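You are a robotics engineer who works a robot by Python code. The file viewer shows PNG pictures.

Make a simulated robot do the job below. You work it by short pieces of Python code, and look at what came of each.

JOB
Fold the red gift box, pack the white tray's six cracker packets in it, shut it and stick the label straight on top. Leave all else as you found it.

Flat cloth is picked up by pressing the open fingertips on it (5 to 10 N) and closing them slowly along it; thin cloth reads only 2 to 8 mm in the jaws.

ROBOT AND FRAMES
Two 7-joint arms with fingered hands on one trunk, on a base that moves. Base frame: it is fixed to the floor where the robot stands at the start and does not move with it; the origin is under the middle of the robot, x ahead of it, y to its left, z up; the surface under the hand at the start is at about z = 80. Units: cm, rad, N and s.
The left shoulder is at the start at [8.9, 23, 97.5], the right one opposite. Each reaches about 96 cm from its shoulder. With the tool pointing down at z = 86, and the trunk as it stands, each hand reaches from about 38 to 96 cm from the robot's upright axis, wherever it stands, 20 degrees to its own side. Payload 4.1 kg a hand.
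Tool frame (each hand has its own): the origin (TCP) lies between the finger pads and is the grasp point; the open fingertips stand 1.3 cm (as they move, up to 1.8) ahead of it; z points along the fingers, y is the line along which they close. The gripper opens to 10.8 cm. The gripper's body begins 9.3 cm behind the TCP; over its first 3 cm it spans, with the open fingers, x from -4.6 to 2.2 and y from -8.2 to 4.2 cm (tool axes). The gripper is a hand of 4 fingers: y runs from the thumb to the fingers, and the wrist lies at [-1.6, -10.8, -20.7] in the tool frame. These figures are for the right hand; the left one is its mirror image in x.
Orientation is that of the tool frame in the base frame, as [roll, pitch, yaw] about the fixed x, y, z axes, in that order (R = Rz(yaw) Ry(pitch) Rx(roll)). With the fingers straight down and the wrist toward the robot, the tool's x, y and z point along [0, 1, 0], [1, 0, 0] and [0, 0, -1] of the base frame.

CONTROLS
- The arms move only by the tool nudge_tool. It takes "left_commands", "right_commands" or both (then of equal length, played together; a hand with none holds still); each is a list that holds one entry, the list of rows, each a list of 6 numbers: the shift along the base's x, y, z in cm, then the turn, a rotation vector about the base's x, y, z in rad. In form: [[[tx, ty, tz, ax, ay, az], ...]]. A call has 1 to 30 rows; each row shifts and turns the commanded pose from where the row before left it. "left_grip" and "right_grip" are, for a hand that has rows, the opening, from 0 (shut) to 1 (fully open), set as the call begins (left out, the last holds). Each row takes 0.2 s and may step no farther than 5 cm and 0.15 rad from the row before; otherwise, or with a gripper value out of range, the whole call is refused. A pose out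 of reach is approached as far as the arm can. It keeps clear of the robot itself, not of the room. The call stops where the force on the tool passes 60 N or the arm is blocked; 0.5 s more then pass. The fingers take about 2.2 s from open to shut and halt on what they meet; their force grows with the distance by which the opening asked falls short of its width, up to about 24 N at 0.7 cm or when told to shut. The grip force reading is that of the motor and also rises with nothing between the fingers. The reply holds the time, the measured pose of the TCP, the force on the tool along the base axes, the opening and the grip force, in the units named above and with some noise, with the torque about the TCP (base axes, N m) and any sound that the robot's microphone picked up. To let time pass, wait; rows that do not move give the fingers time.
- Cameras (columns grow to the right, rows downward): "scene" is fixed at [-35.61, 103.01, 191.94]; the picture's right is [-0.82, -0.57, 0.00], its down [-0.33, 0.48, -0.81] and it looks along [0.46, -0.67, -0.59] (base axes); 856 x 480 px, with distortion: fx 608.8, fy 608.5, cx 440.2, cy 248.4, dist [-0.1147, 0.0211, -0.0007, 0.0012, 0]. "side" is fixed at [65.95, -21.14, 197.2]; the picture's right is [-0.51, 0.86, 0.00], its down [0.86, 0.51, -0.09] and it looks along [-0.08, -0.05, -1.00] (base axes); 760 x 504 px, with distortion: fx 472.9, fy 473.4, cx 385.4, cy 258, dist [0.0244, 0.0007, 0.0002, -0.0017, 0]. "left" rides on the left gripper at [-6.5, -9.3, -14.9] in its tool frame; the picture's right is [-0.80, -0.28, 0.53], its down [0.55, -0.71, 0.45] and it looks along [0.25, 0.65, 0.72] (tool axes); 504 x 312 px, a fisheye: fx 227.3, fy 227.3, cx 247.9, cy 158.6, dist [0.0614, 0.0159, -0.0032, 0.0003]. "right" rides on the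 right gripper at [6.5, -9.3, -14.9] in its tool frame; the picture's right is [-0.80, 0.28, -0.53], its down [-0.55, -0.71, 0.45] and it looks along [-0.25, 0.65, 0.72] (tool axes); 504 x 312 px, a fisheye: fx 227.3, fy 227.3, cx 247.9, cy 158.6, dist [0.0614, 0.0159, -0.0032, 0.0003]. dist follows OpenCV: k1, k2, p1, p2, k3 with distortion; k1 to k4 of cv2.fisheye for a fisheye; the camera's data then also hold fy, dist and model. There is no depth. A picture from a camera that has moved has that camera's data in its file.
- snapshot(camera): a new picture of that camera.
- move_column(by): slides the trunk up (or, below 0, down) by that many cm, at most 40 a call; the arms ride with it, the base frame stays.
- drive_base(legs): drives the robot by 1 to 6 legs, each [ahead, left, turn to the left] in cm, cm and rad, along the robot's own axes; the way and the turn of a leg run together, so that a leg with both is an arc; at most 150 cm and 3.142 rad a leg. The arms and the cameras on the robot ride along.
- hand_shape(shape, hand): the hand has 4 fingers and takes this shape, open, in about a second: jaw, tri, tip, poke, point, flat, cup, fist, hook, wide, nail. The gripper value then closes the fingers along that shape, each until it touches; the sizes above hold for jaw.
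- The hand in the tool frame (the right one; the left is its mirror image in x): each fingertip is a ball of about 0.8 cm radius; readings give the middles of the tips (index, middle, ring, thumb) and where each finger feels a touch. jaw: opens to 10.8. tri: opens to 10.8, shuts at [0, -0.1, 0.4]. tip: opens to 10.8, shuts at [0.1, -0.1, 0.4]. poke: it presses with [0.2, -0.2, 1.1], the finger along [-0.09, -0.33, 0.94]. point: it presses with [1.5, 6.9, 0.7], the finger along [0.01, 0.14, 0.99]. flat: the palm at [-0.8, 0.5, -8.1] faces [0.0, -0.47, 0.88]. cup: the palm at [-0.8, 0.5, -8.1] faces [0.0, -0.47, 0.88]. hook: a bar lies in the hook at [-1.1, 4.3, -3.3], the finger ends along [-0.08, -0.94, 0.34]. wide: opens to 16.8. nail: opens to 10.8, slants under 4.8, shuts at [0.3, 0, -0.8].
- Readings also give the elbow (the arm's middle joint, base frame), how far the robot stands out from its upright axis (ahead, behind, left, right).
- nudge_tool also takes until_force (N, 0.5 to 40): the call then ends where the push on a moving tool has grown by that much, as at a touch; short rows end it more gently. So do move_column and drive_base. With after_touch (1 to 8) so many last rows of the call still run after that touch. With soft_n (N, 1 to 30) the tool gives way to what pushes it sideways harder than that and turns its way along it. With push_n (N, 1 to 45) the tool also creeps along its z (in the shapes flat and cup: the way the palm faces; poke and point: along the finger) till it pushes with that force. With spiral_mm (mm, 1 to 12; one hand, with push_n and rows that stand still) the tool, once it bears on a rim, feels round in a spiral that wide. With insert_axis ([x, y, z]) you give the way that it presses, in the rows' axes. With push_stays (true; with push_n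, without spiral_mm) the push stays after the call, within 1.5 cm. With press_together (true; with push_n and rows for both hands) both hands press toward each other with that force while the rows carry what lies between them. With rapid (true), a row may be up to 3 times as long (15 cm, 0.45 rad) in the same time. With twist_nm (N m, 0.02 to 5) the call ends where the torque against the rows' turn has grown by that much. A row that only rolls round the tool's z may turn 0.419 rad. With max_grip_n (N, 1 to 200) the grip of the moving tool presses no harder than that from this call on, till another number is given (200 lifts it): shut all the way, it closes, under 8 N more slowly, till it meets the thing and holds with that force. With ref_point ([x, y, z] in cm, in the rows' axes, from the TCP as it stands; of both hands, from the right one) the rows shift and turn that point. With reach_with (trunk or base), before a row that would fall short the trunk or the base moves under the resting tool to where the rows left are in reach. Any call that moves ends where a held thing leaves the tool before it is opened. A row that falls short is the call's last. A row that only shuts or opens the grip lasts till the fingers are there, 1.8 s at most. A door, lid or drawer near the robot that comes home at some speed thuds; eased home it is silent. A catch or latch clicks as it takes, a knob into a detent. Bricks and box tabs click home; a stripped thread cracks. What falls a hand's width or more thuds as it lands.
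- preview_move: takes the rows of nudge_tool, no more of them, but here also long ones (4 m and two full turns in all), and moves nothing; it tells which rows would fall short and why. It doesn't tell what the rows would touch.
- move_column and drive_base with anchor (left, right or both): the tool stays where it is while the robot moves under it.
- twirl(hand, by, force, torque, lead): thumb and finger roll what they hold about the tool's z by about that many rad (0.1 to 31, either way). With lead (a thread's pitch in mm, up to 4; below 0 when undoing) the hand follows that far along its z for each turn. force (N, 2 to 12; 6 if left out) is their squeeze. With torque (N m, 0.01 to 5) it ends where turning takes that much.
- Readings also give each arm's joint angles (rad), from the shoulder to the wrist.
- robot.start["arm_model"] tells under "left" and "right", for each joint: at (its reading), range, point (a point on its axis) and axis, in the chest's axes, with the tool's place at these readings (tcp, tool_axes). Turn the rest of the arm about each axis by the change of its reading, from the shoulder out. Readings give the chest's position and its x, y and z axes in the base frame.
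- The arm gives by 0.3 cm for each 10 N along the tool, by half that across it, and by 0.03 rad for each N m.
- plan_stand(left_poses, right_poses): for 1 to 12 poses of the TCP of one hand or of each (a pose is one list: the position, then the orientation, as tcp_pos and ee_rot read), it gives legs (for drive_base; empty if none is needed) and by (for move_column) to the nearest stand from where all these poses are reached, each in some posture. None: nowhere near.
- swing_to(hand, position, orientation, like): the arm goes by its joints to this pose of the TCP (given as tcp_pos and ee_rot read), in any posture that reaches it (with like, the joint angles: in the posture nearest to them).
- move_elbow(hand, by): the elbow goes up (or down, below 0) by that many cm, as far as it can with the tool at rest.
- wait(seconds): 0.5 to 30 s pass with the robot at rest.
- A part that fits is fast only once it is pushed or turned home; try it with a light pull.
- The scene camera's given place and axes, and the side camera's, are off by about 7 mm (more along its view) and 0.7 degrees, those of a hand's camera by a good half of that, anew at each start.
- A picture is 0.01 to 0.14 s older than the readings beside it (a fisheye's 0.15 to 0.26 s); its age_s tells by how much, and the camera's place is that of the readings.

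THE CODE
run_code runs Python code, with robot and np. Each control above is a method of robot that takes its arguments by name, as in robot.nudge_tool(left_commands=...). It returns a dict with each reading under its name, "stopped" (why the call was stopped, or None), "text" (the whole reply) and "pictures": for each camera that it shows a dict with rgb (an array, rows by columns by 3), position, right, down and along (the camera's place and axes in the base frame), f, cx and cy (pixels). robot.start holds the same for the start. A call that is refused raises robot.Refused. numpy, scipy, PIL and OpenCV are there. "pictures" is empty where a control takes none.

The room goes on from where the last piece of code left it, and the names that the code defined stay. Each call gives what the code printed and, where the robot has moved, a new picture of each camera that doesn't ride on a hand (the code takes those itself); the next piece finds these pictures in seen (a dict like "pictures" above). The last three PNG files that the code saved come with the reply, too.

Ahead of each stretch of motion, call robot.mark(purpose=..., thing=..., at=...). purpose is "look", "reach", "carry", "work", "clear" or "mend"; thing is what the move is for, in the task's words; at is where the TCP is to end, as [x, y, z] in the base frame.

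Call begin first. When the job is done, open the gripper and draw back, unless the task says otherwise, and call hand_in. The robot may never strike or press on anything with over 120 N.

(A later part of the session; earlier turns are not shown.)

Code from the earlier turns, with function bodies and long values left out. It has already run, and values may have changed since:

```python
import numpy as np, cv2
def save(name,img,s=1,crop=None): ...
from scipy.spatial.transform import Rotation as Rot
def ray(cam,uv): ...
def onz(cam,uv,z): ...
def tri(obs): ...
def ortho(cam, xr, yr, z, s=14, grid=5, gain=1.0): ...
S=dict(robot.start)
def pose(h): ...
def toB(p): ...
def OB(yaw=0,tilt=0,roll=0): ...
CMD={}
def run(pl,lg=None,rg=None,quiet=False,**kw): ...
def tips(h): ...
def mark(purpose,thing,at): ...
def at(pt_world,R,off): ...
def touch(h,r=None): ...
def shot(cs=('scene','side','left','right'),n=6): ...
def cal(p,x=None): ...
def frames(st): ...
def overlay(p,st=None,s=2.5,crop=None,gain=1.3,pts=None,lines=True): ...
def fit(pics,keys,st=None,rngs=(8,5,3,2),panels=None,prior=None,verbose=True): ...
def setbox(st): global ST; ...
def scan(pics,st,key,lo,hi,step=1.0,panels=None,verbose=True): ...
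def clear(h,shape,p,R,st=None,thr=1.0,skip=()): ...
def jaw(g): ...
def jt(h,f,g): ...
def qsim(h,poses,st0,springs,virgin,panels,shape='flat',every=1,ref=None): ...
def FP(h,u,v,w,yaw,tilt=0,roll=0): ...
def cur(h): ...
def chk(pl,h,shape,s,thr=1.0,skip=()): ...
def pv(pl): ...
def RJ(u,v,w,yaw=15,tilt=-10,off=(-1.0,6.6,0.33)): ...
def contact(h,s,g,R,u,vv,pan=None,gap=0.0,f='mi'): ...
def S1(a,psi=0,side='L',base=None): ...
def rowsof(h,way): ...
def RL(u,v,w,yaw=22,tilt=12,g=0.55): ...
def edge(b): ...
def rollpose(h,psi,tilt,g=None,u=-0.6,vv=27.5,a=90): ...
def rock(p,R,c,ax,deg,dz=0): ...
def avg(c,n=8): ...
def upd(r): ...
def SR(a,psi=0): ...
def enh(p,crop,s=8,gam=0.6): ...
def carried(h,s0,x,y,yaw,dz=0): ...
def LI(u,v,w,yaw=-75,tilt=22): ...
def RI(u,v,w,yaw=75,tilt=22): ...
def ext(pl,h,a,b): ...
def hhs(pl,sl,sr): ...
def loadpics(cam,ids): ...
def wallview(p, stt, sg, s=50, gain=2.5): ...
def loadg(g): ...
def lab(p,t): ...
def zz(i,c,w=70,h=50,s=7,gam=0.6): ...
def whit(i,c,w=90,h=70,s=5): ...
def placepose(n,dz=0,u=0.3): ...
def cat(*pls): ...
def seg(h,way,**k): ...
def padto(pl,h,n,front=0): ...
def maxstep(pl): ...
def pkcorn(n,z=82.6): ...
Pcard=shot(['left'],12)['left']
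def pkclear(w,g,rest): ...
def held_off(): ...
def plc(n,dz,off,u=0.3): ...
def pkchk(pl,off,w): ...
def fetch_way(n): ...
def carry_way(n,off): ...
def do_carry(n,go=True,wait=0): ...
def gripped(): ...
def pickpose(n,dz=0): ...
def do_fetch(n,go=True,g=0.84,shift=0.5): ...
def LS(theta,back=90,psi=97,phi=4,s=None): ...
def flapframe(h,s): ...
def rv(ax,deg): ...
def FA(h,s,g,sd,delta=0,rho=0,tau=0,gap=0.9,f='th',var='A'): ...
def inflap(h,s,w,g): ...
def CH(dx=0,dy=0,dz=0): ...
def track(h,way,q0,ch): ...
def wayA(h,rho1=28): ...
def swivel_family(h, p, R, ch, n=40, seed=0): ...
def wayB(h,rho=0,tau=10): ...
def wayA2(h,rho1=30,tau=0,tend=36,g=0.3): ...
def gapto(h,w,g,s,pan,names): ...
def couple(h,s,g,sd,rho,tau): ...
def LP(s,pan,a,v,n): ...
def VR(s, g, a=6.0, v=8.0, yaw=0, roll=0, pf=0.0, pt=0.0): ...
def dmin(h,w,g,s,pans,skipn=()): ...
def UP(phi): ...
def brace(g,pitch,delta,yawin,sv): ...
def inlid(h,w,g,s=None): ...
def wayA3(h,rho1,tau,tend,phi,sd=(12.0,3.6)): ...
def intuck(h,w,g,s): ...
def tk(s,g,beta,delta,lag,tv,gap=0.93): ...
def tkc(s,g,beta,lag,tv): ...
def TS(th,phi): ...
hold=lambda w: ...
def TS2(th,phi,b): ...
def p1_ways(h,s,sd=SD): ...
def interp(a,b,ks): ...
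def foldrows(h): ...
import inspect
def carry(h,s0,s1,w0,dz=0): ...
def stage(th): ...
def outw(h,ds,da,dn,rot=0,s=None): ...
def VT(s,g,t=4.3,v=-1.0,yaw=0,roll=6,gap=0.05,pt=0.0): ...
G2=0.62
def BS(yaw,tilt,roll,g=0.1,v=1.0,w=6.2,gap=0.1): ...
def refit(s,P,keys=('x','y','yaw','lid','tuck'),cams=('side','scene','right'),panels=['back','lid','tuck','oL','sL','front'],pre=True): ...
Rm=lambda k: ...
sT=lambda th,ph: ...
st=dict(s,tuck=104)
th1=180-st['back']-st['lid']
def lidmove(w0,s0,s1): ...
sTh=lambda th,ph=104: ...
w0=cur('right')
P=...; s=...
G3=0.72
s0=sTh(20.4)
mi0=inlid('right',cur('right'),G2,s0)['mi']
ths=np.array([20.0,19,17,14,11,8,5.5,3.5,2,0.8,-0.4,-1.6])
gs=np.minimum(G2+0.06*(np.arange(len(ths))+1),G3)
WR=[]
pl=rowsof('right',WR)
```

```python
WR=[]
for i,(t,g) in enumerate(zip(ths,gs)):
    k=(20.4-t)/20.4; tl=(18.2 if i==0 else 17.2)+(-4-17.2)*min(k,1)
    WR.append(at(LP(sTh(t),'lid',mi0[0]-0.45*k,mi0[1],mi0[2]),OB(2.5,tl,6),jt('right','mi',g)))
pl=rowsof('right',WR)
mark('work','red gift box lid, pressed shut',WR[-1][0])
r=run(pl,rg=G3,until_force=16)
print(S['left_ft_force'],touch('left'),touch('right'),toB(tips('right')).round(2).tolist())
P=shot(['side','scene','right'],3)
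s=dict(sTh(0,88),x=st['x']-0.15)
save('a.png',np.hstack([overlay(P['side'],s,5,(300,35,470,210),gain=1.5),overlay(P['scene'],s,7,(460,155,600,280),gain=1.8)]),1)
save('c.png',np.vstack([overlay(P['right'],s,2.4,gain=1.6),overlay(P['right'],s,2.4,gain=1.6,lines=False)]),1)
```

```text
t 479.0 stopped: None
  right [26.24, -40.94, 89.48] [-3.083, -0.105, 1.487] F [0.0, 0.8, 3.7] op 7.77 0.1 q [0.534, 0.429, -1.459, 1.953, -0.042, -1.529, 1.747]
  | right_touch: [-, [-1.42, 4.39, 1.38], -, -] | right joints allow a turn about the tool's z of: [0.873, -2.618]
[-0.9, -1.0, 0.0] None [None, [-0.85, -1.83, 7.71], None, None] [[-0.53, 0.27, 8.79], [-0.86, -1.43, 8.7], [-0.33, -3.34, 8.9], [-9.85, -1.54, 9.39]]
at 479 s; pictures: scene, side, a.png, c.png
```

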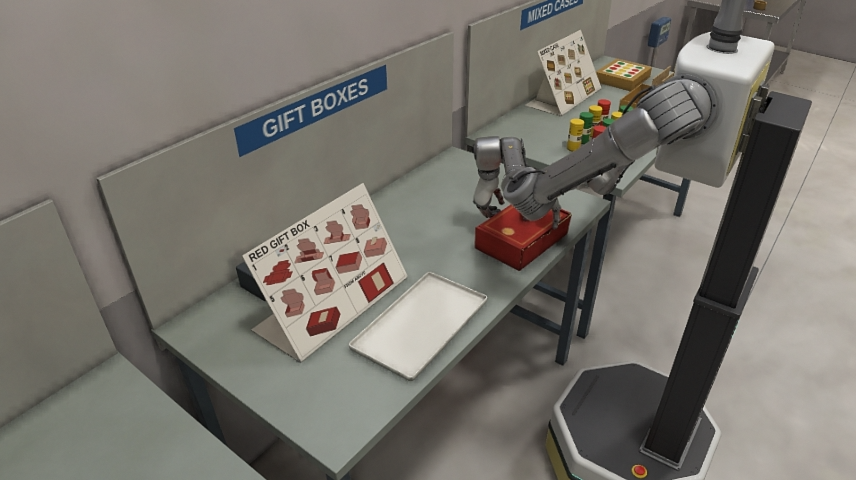

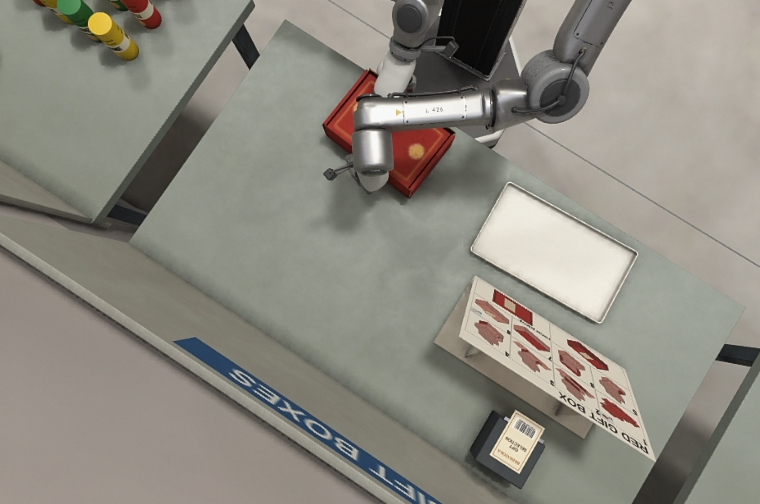

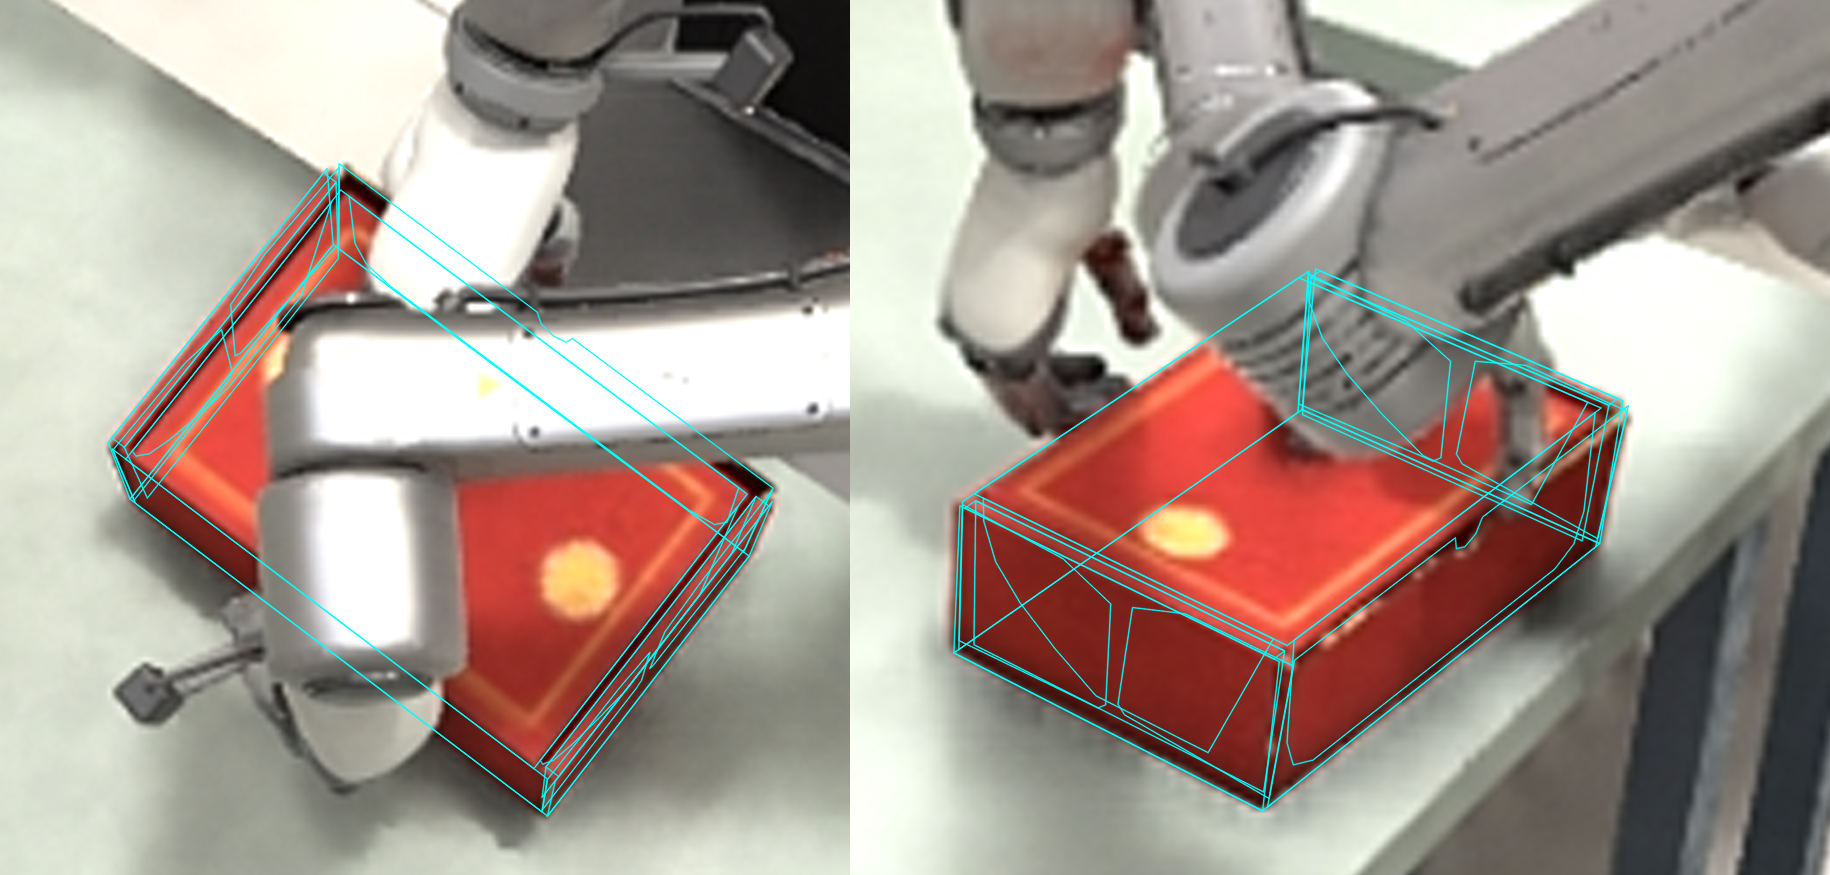

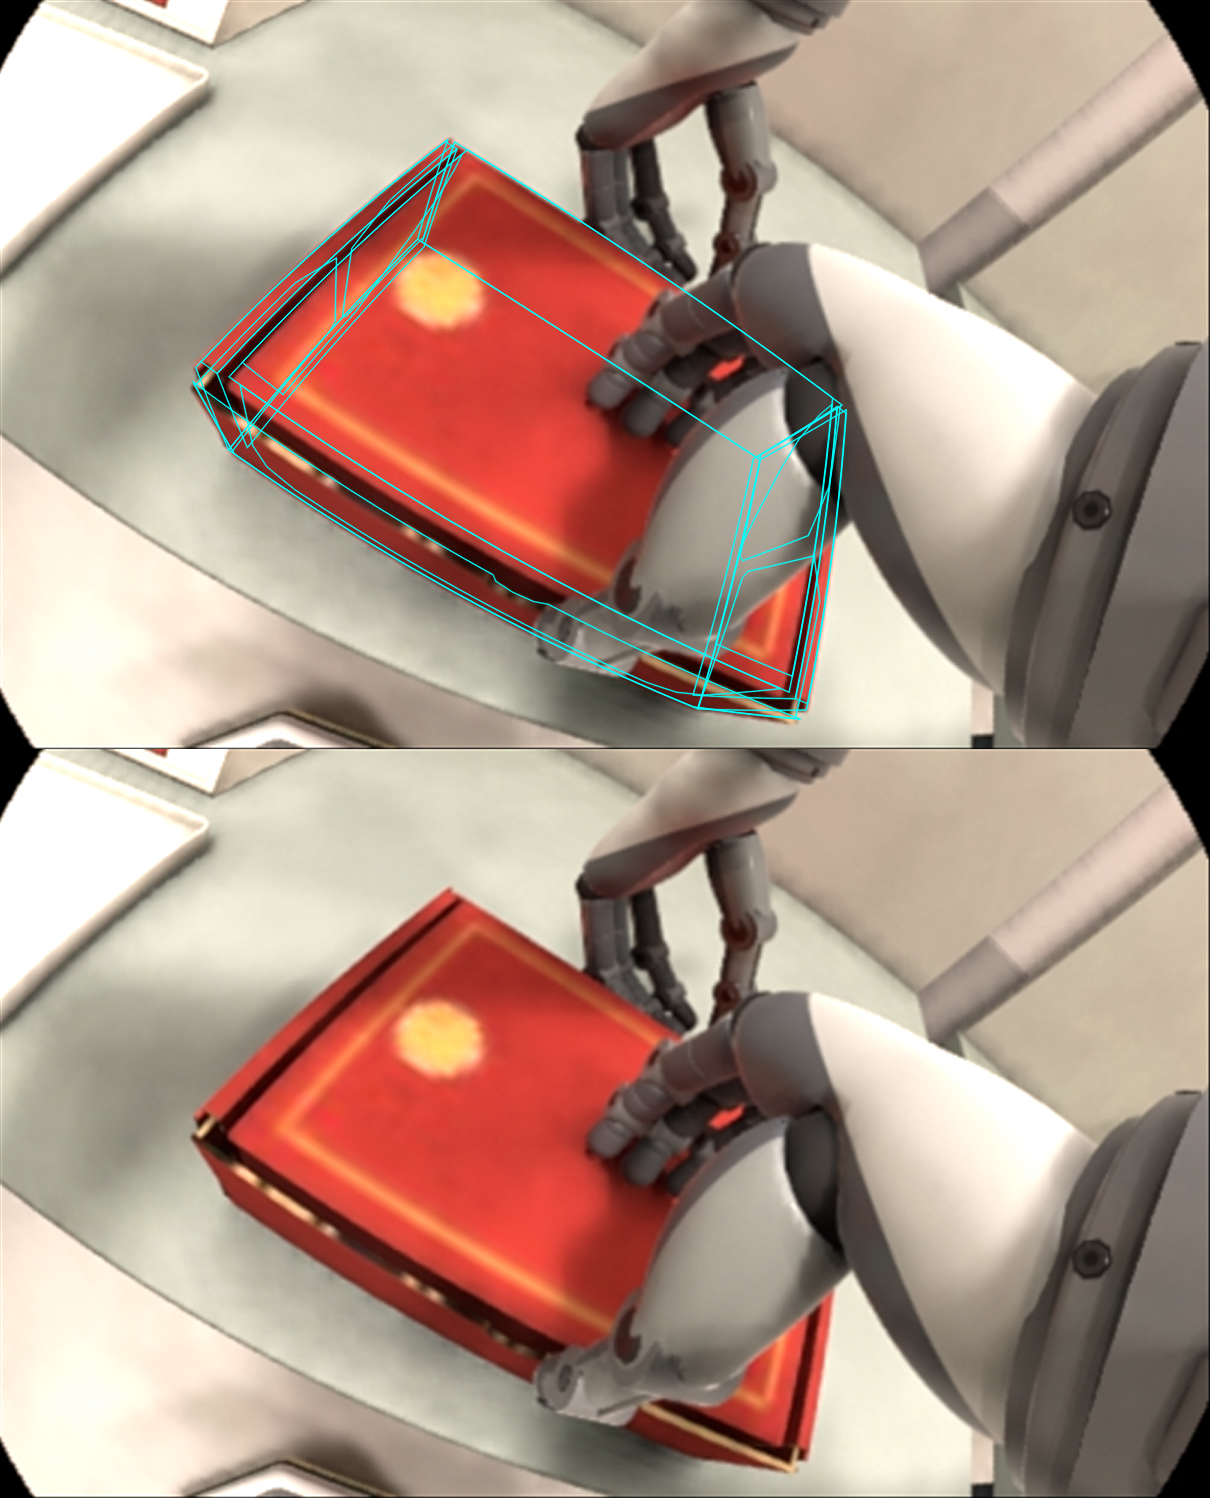

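```python
w0=cur('right')
pl=rowsof('right',[(w0[0]+[0,0,-0.15*i],w0[1]) for i in range(1,6)])
mark('work','red gift box lid, pressed shut',w0[0]+[0,0,-0.6])
r=run(pl,until_force=9)
print(touch('right'),toB(tips('right')).round(2).tolist())
P=shot(['scene','right'],3)
s=scan([P['right']],s,'lid',88,98,0.5,panels=['lid'])
save('c.png',np.vstack([overlay(P['right'],s,2.4,gain=1.6),overlay(P['right'],s,2.4,gain=1.6,lines=False)]),1)
```

```text
t 480.5 stopped: stopped in row 5 (right hand): the force on the tool changed by as much as was asked; the commanded pose now lies on the row's line, as far along as the tool got
  right [26.09, -40.84, 89.62] [-3.085, -0.106, 1.482] F [-2.6, -1.3, 4.7] op 7.94 0.0 q [0.531, 0.422, -1.457, 1.951, -0.049, -1.536, 1.744]
  | left_touch: [-, -, [3.41, 1.3, 0.03], -] | right_touch: [-, [-1.41, 4.76, 1.23], -, -] | right joints allow a turn about the tool's z of: [0.873, -2.618] | stopped in row 5 (right hand): the force on the tool changed by as much as was asked; the commanded pose now lies on the row's line, as far along as the tool got
[None, [-0.63, -1.76, 7.98], None, None] [[-0.69, 0.33, 8.94], [-0.68, -1.47, 8.84], [-0.51, -3.29, 9.04], [-10.01, -1.43, 9.52]]
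lid best 94.0 per cam {'right': np.float64(94.0)}
at 480 s; pictures: scene, side, c.png
```

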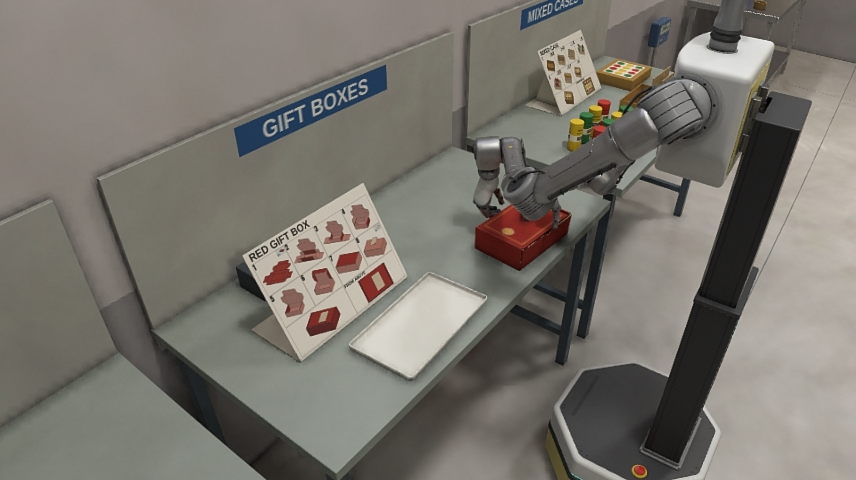

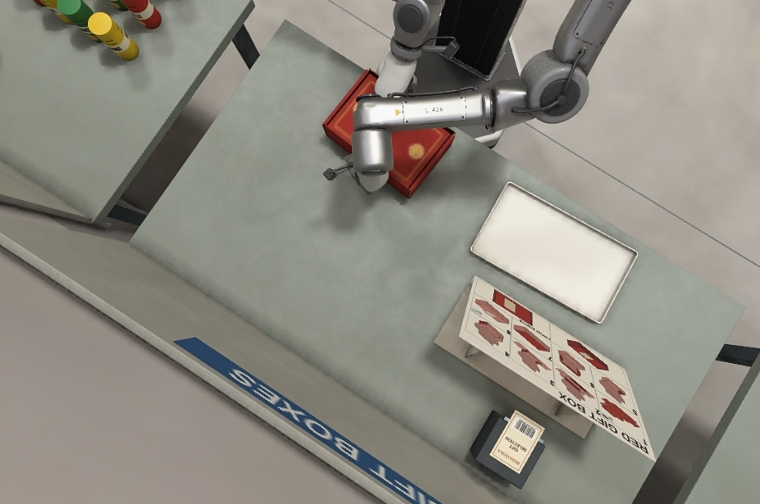

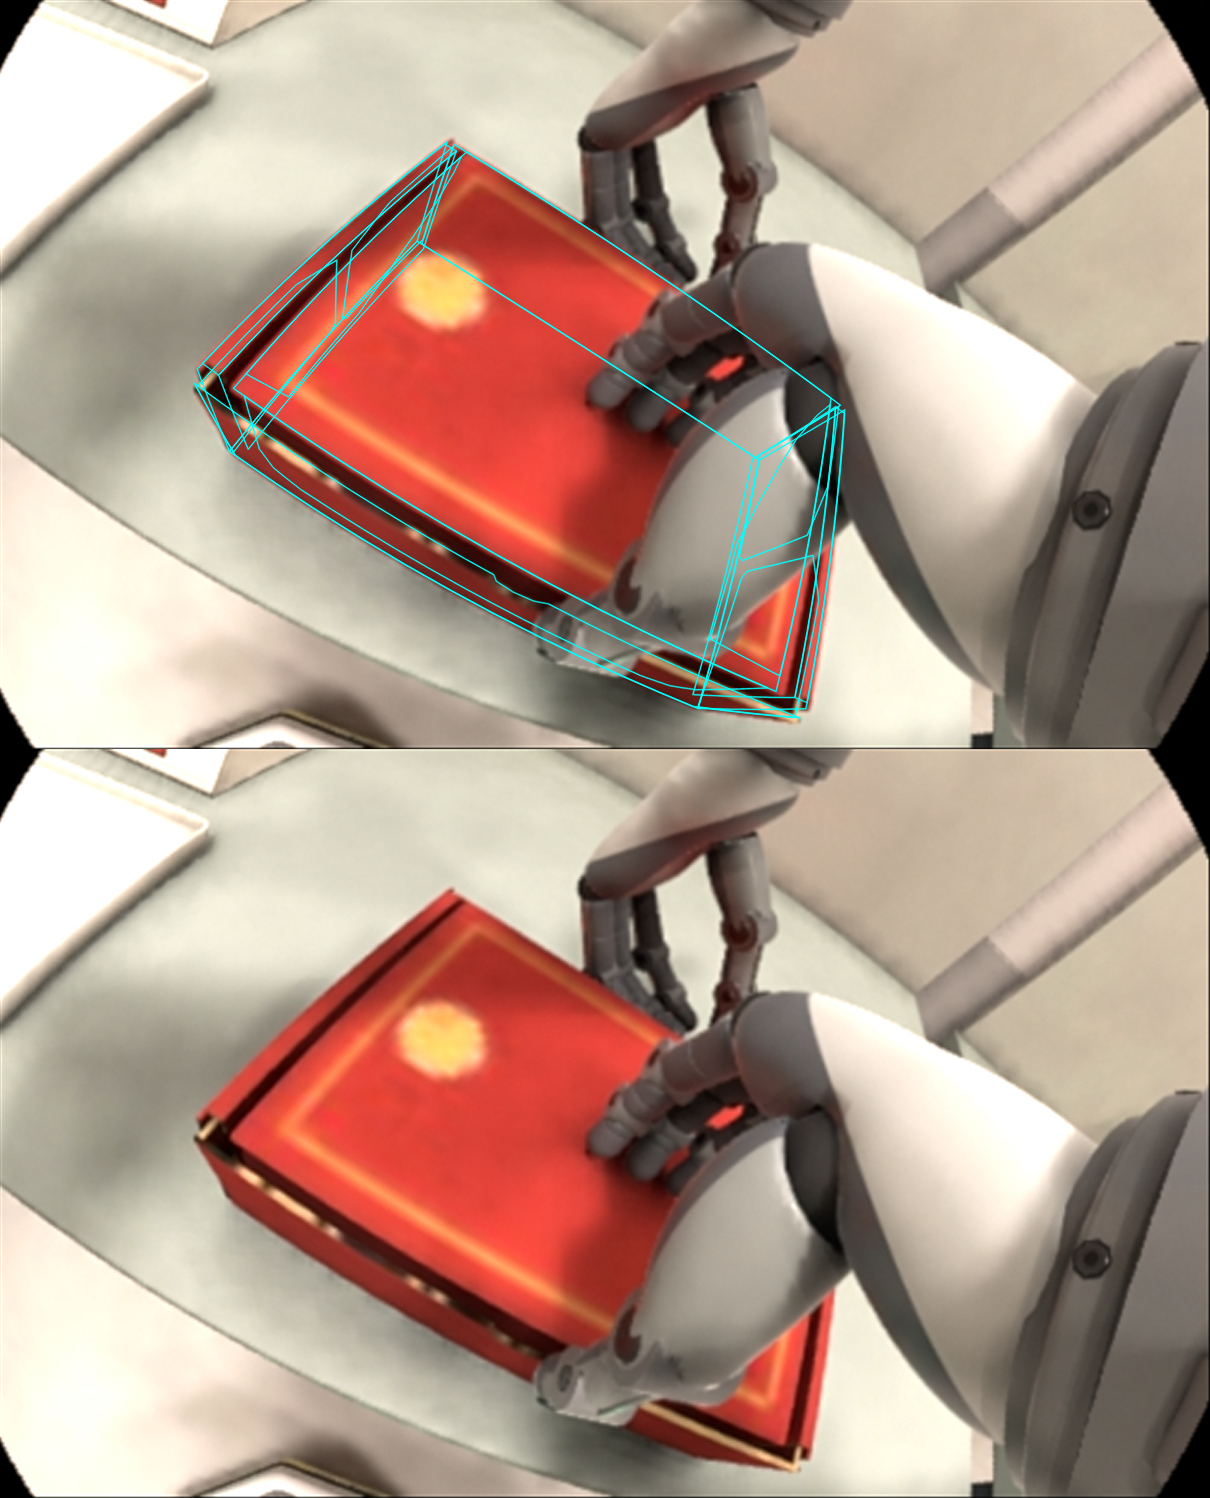

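```python
CMD.pop('right',None); w0=cur('right')
pl=rowsof('right',[(w0[0]+[0,0,z],w0[1]) for z in (0.2,0.5,0.9,1.4,1.9)])
mark('clear','red gift box lid',w0[0]+[0,0,1.9])
r=run(pl)
print(touch('right'),toB(tips('right')).round(2).tolist())
P=shot(['scene','right','side'],3)
s=scan([P['right']],s,'lid',76,98,0.5,panels=['lid'])
save('c.png',np.vstack([overlay(P['right'],s,2.4,gain=1.6),overlay(P['right'],s,2.4,gain=1.6,lines=False)]),1)
save('a.png',overlay(P['scene'],s,7,(460,155,600,280),gain=1.8,lines=False),1)
```

```text
t 481.9 stopped: None
  right [26.12, -40.75, 91.25] [-3.072, -0.107, 1.49] F [0.6, 0.1, 0.9] op 7.85 0.0 q [0.541, 0.431, -1.433, 2.002, -0.014, -1.571, 1.717]
  | left_touch: [-, -, [3.38, 1.29, 0.25], -] | right joints allow a turn about the tool's z of: [0.698, -2.443]
None [[-0.69, 0.47, 10.51], [-0.69, -1.22, 10.4], [-0.47, -3.15, 10.61], [-9.99, -1.38, 11.21]]
lid best 94.5 per cam {'right': np.float64(94.5)}
at 482 s; pictures: scene, side, c.png, a.png
```

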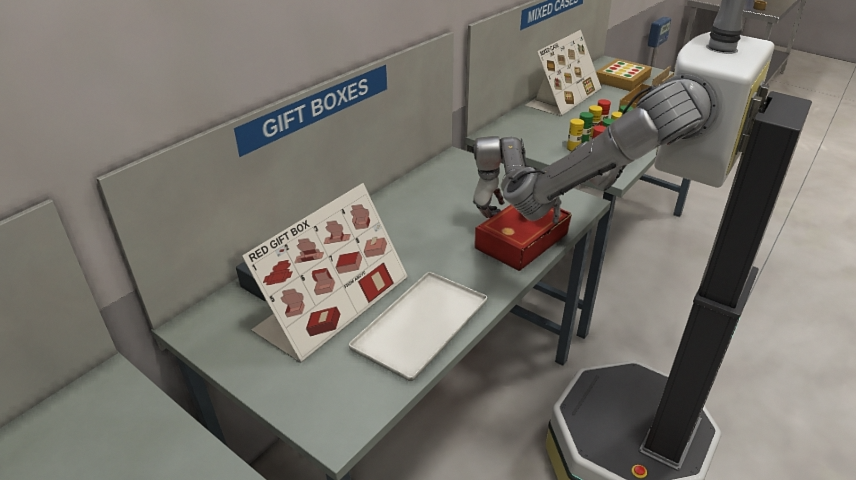

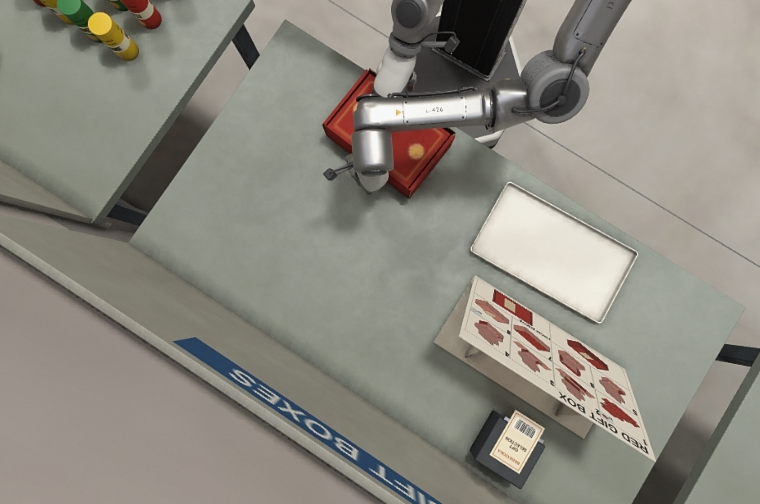

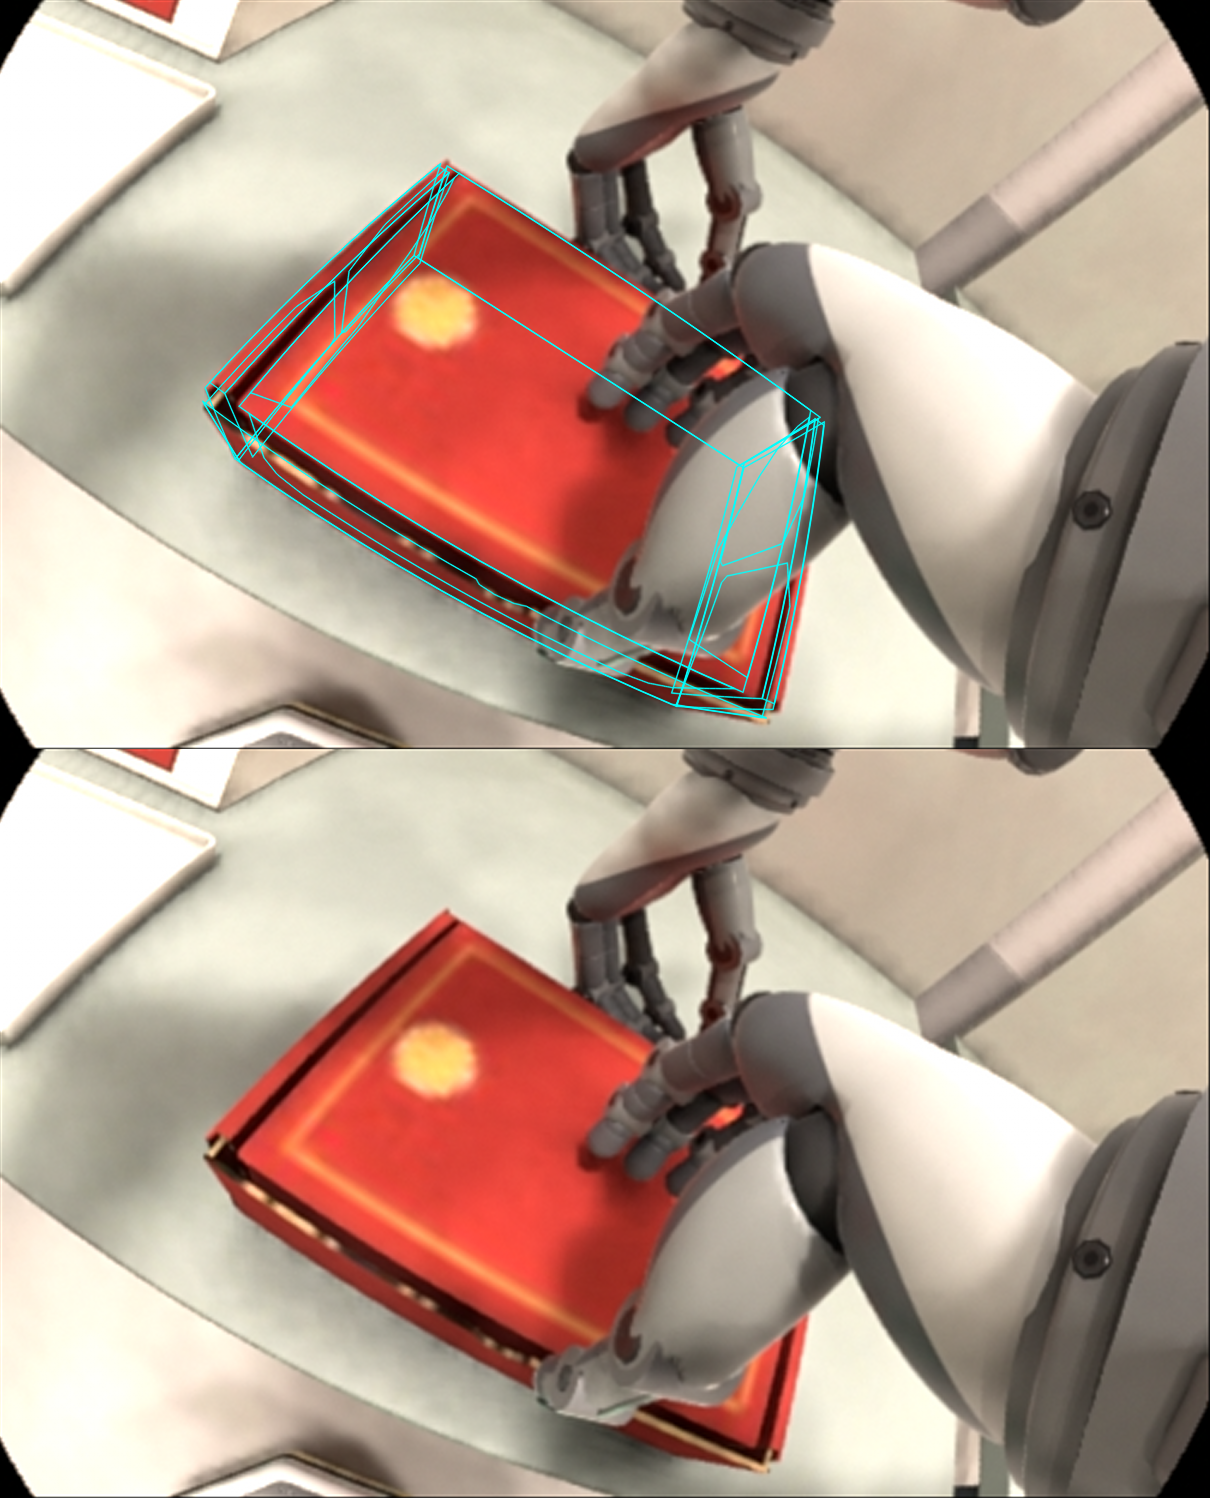

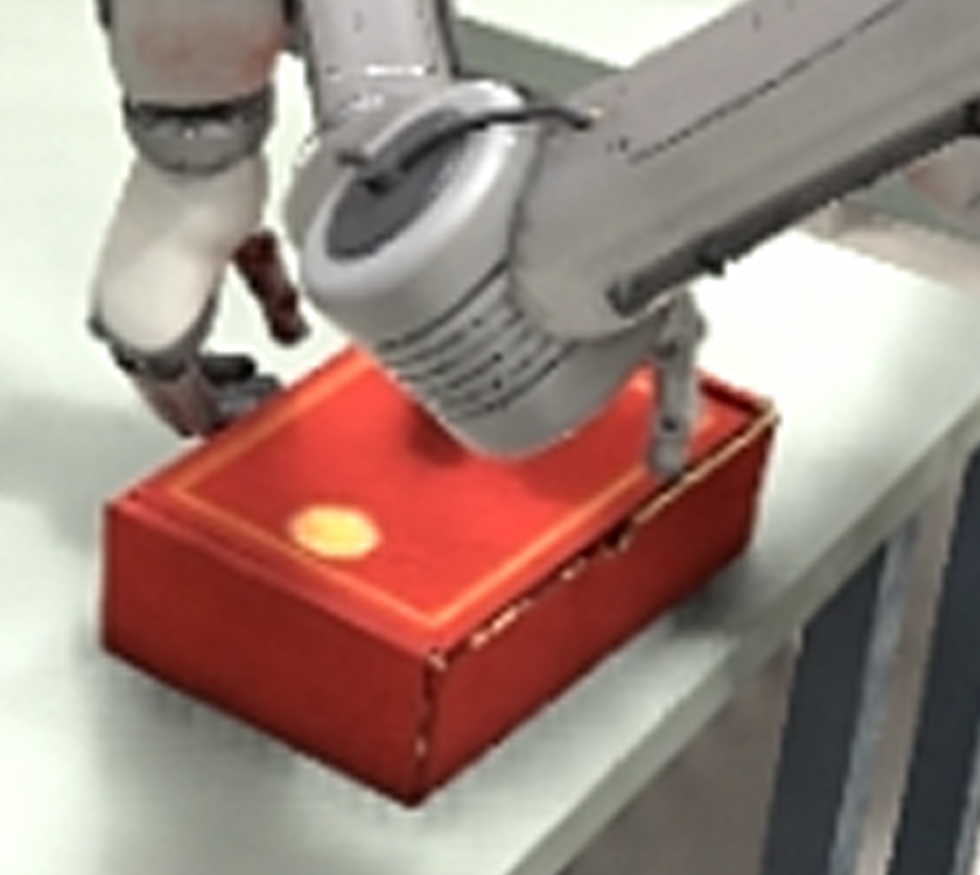

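```python
P=shot(['scene','side'],12)
save('a.png',overlay(P['side'],st,9,(455,390,575,500),gain=1.4,lines=False),1)
save('b.png',overlay(P['scene'],st,7,(215,170,425,370),gain=1.4,lines=False),0.8)
print(type(Pcard), Pcard.keys() if isinstance(Pcard,dict) else None)
pc=Pcard if 'rgb' in Pcard else Pcard['left']
save('c.png',pc,3)
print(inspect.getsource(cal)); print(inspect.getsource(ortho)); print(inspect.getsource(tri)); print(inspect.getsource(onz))
```

```text
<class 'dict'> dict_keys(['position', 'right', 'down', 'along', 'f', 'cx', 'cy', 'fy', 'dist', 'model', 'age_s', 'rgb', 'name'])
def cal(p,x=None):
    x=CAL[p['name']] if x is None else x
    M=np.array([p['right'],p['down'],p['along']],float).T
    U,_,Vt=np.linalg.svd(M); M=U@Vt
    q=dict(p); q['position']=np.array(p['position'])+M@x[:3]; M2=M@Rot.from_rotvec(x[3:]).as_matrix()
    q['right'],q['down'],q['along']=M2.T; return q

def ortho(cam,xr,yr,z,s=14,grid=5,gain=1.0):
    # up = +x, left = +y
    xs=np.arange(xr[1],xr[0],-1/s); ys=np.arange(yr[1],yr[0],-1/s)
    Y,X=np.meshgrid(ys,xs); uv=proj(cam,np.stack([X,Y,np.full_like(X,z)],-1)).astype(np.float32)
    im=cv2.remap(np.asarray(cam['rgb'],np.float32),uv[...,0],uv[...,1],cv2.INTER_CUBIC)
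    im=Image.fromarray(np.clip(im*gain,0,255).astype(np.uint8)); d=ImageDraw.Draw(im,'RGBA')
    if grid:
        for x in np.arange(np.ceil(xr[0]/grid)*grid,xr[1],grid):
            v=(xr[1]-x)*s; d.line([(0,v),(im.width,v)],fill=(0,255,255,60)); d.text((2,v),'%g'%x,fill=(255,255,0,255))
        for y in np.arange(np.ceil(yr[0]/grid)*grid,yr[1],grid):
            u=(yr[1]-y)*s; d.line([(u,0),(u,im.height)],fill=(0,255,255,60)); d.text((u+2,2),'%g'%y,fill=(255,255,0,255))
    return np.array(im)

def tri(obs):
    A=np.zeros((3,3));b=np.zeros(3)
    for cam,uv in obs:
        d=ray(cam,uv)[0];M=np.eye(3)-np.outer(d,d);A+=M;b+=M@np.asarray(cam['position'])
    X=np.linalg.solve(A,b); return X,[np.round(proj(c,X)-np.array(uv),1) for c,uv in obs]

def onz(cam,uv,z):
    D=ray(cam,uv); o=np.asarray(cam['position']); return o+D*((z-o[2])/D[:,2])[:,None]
at 482 s; pictures: a.png, b.png, c.png
```

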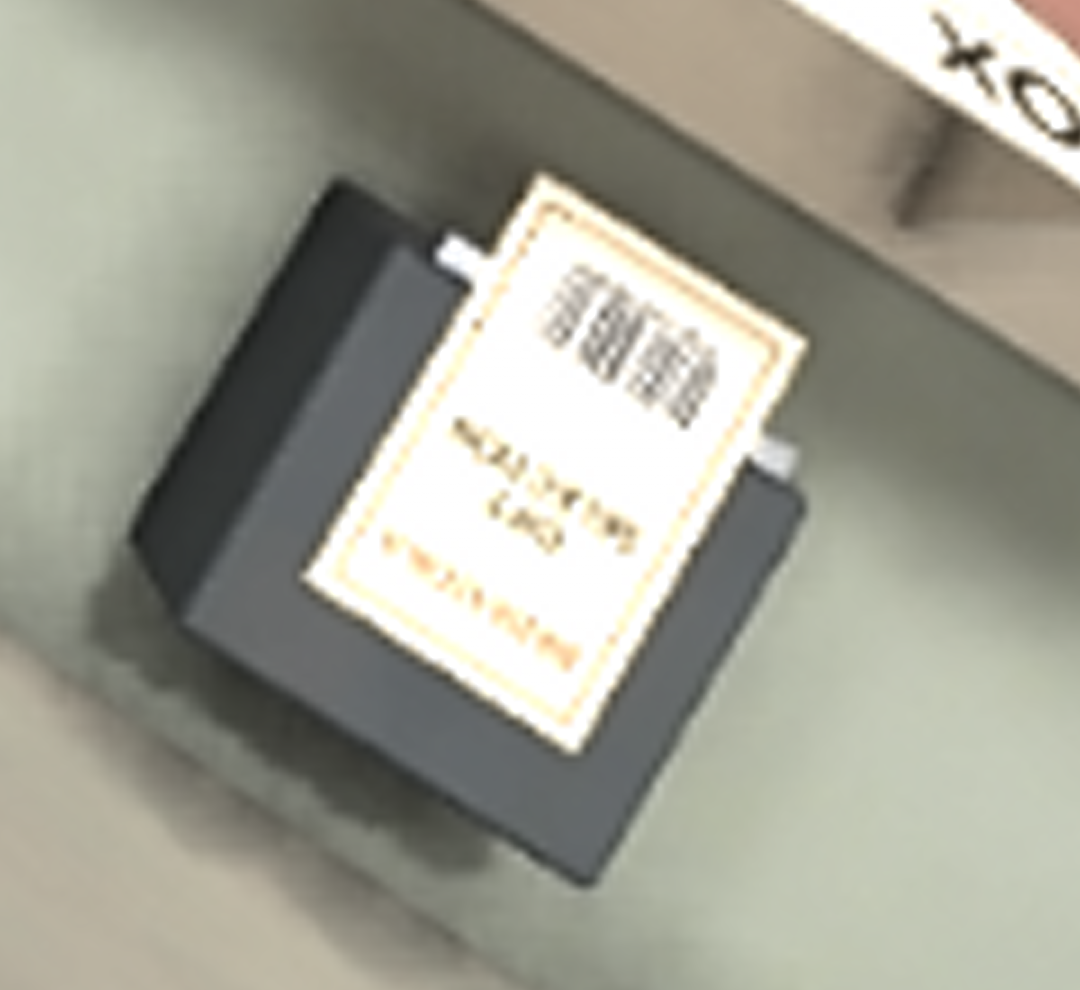

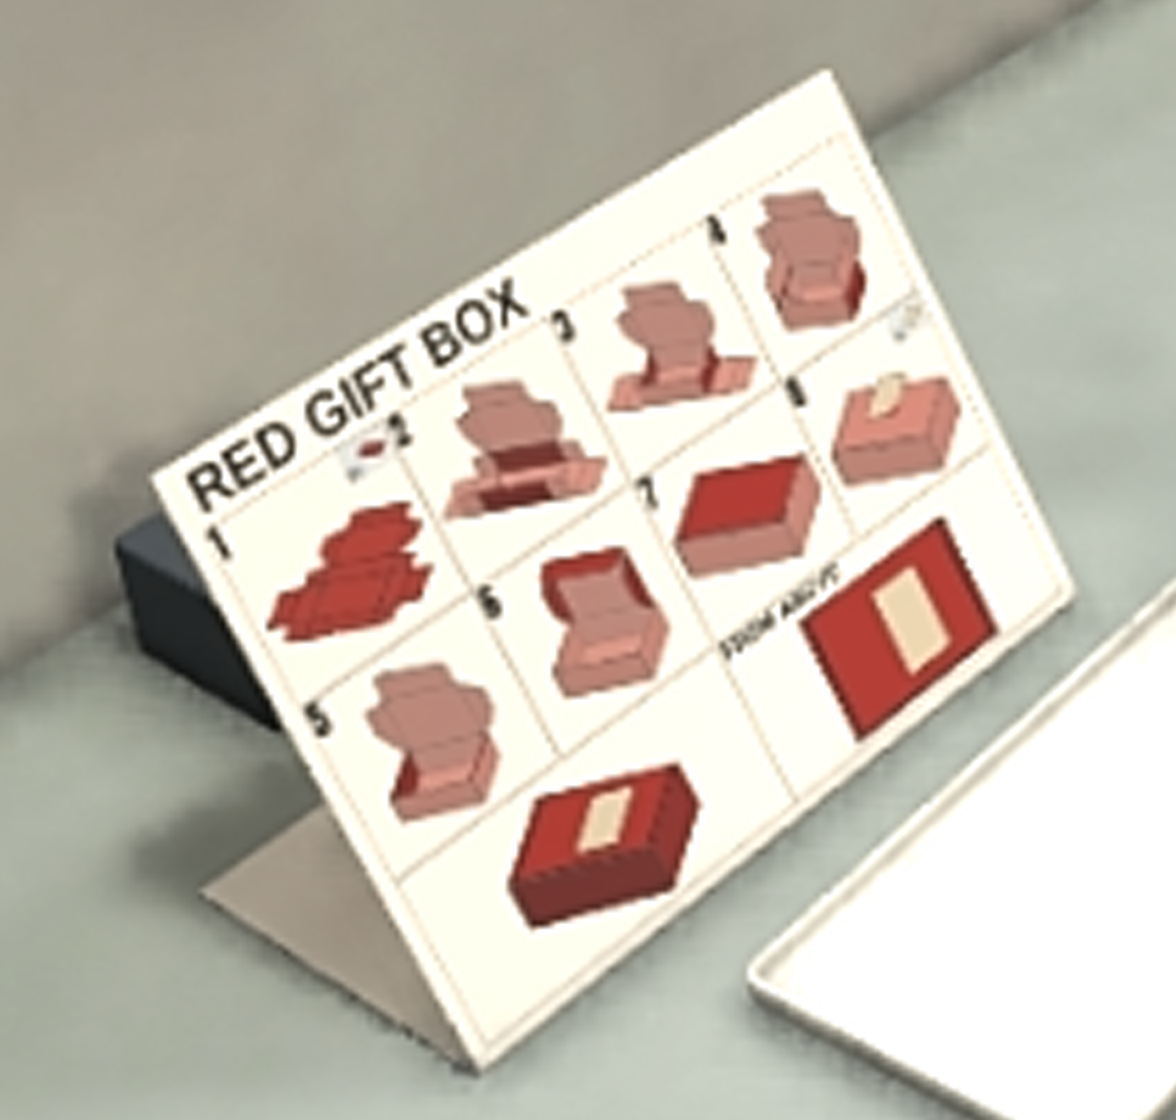

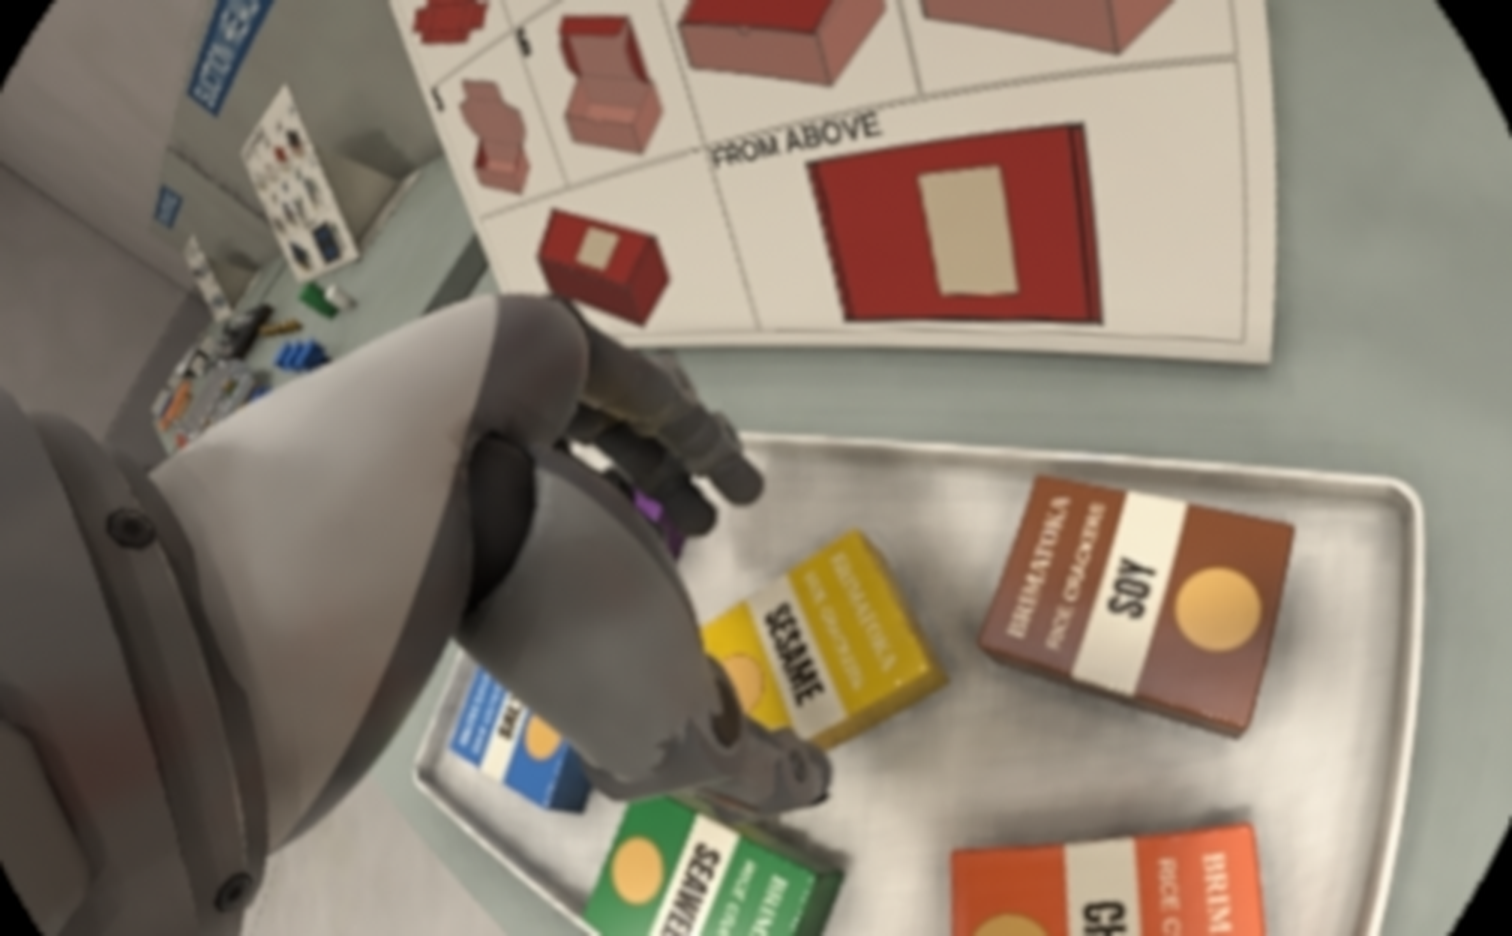

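```python
cs,cc=cal(P['side']),cal(P['scene'])
sd=lambda x,y: np.array([455+x/9,390+y/9]); sc=lambda x,y: np.array([215+x/5.6,170+y/5.6])
X,e=tri([(cs,sd(590,888)),(cc,sc(115,545))]); print('far-left top',X.round(2),e)
print('far-left bottom (scene)',onz(cc,[sc(137,650)],80).round(2))
bn=onz(cs,[sd(338,175)],80)[0]; bf=onz(cs,[sd(130,538)],80)[0]; print('bottom',bn.round(2),bf.round(2))
for z in (87,87.5,88,88.5,89):
    print(z,onz(cs,[sd(400,245),sd(187,620),sd(590,888),sd(807,502)],z)[:,:2].round(2).tolist())
for z in (88,88.5,89):
    L_=onz(cs,[sd(540,172),sd(808,343),sd(577,756),sd(302,576)],z); print('label',z,L_[:,:2].round(2).tolist(),np.linalg.norm(L_-np.roll(L_,1,0),axis=1).round(2), 'bar',onz(cs,[sd(447,243),sd(790,460)],z)[:,:2].round(2).tolist())
save('a.png',overlay(P['side'],st,4,(420,260,680,504),gain=1.1,lines=False),1)
pc_=cal(pc); px=np.array([[807,162],[1084,123],[1103,324],[846,321],[919,175],[1000,165],[1018,292],[942,295]])/3
d=ray(pc_,px); n_=np.c_[d@pc_['right'],d@pc_['down']]/(d@pc_['along'])[:,None]
H=cv2.getPerspectiveTransform(n_[:4].astype(np.float32),np.float32([[8.45,13.4],[8.45,-13.4],[-8.45,-13.4],[-8.45,13.4]]))
print(cv2.perspectiveTransform(n_[None,4:].astype(np.float32),H).round(2))
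```

```text
far-left top [86.64 25.63 87.23] [array([-0.1, -0.5]), array([-0.4, -0.1])]
far-left bottom (scene) [[87.12 25.46 80.  ]]
bottom [75.63 14.33 80.  ] [86.56 14.13 80.  ]
87 [[75.75, 14.36], [86.3, 14.19], [86.76, 25.81], [76.01, 26.04]]
87.5 [[75.7, 14.2], [86.21, 14.03], [86.66, 25.59], [75.96, 25.82]]
88 [[75.66, 14.03], [86.11, 13.87], [86.57, 25.38], [75.91, 25.61]]
88.5 [[75.61, 13.87], [86.02, 13.71], [86.47, 25.17], [75.87, 25.39]]
89 [[75.57, 13.71], [85.93, 13.54], [86.38, 24.95], [75.82, 25.18]]
label 88 [[72.36, 16.17], [72.58, 23.83], [84.04, 23.63], [83.77, 15.79]] [11.42  7.66 11.46  7.84] bar [[75.02, 15.01], [75.25, 24.77]]
label 88.5 [[72.33, 15.99], [72.55, 23.62], [83.95, 23.42], [83.69, 15.62]] [11.37  7.63 11.41  7.81] bar [[74.98, 14.85], [75.21, 24.56]]
label 89 [[72.3, 15.82], [72.52, 23.41], [83.87, 23.22], [83.61, 15.45]] [11.32  7.59 11.35  7.77] bar [[74.94, 14.68], [75.17, 24.35]]
[[[ 5.65  1.86]
  [ 5.73 -5.84]
  [-5.6  -5.83]
  [-5.82  1.8 ]]]
at 482 s; pictures: a.png
```

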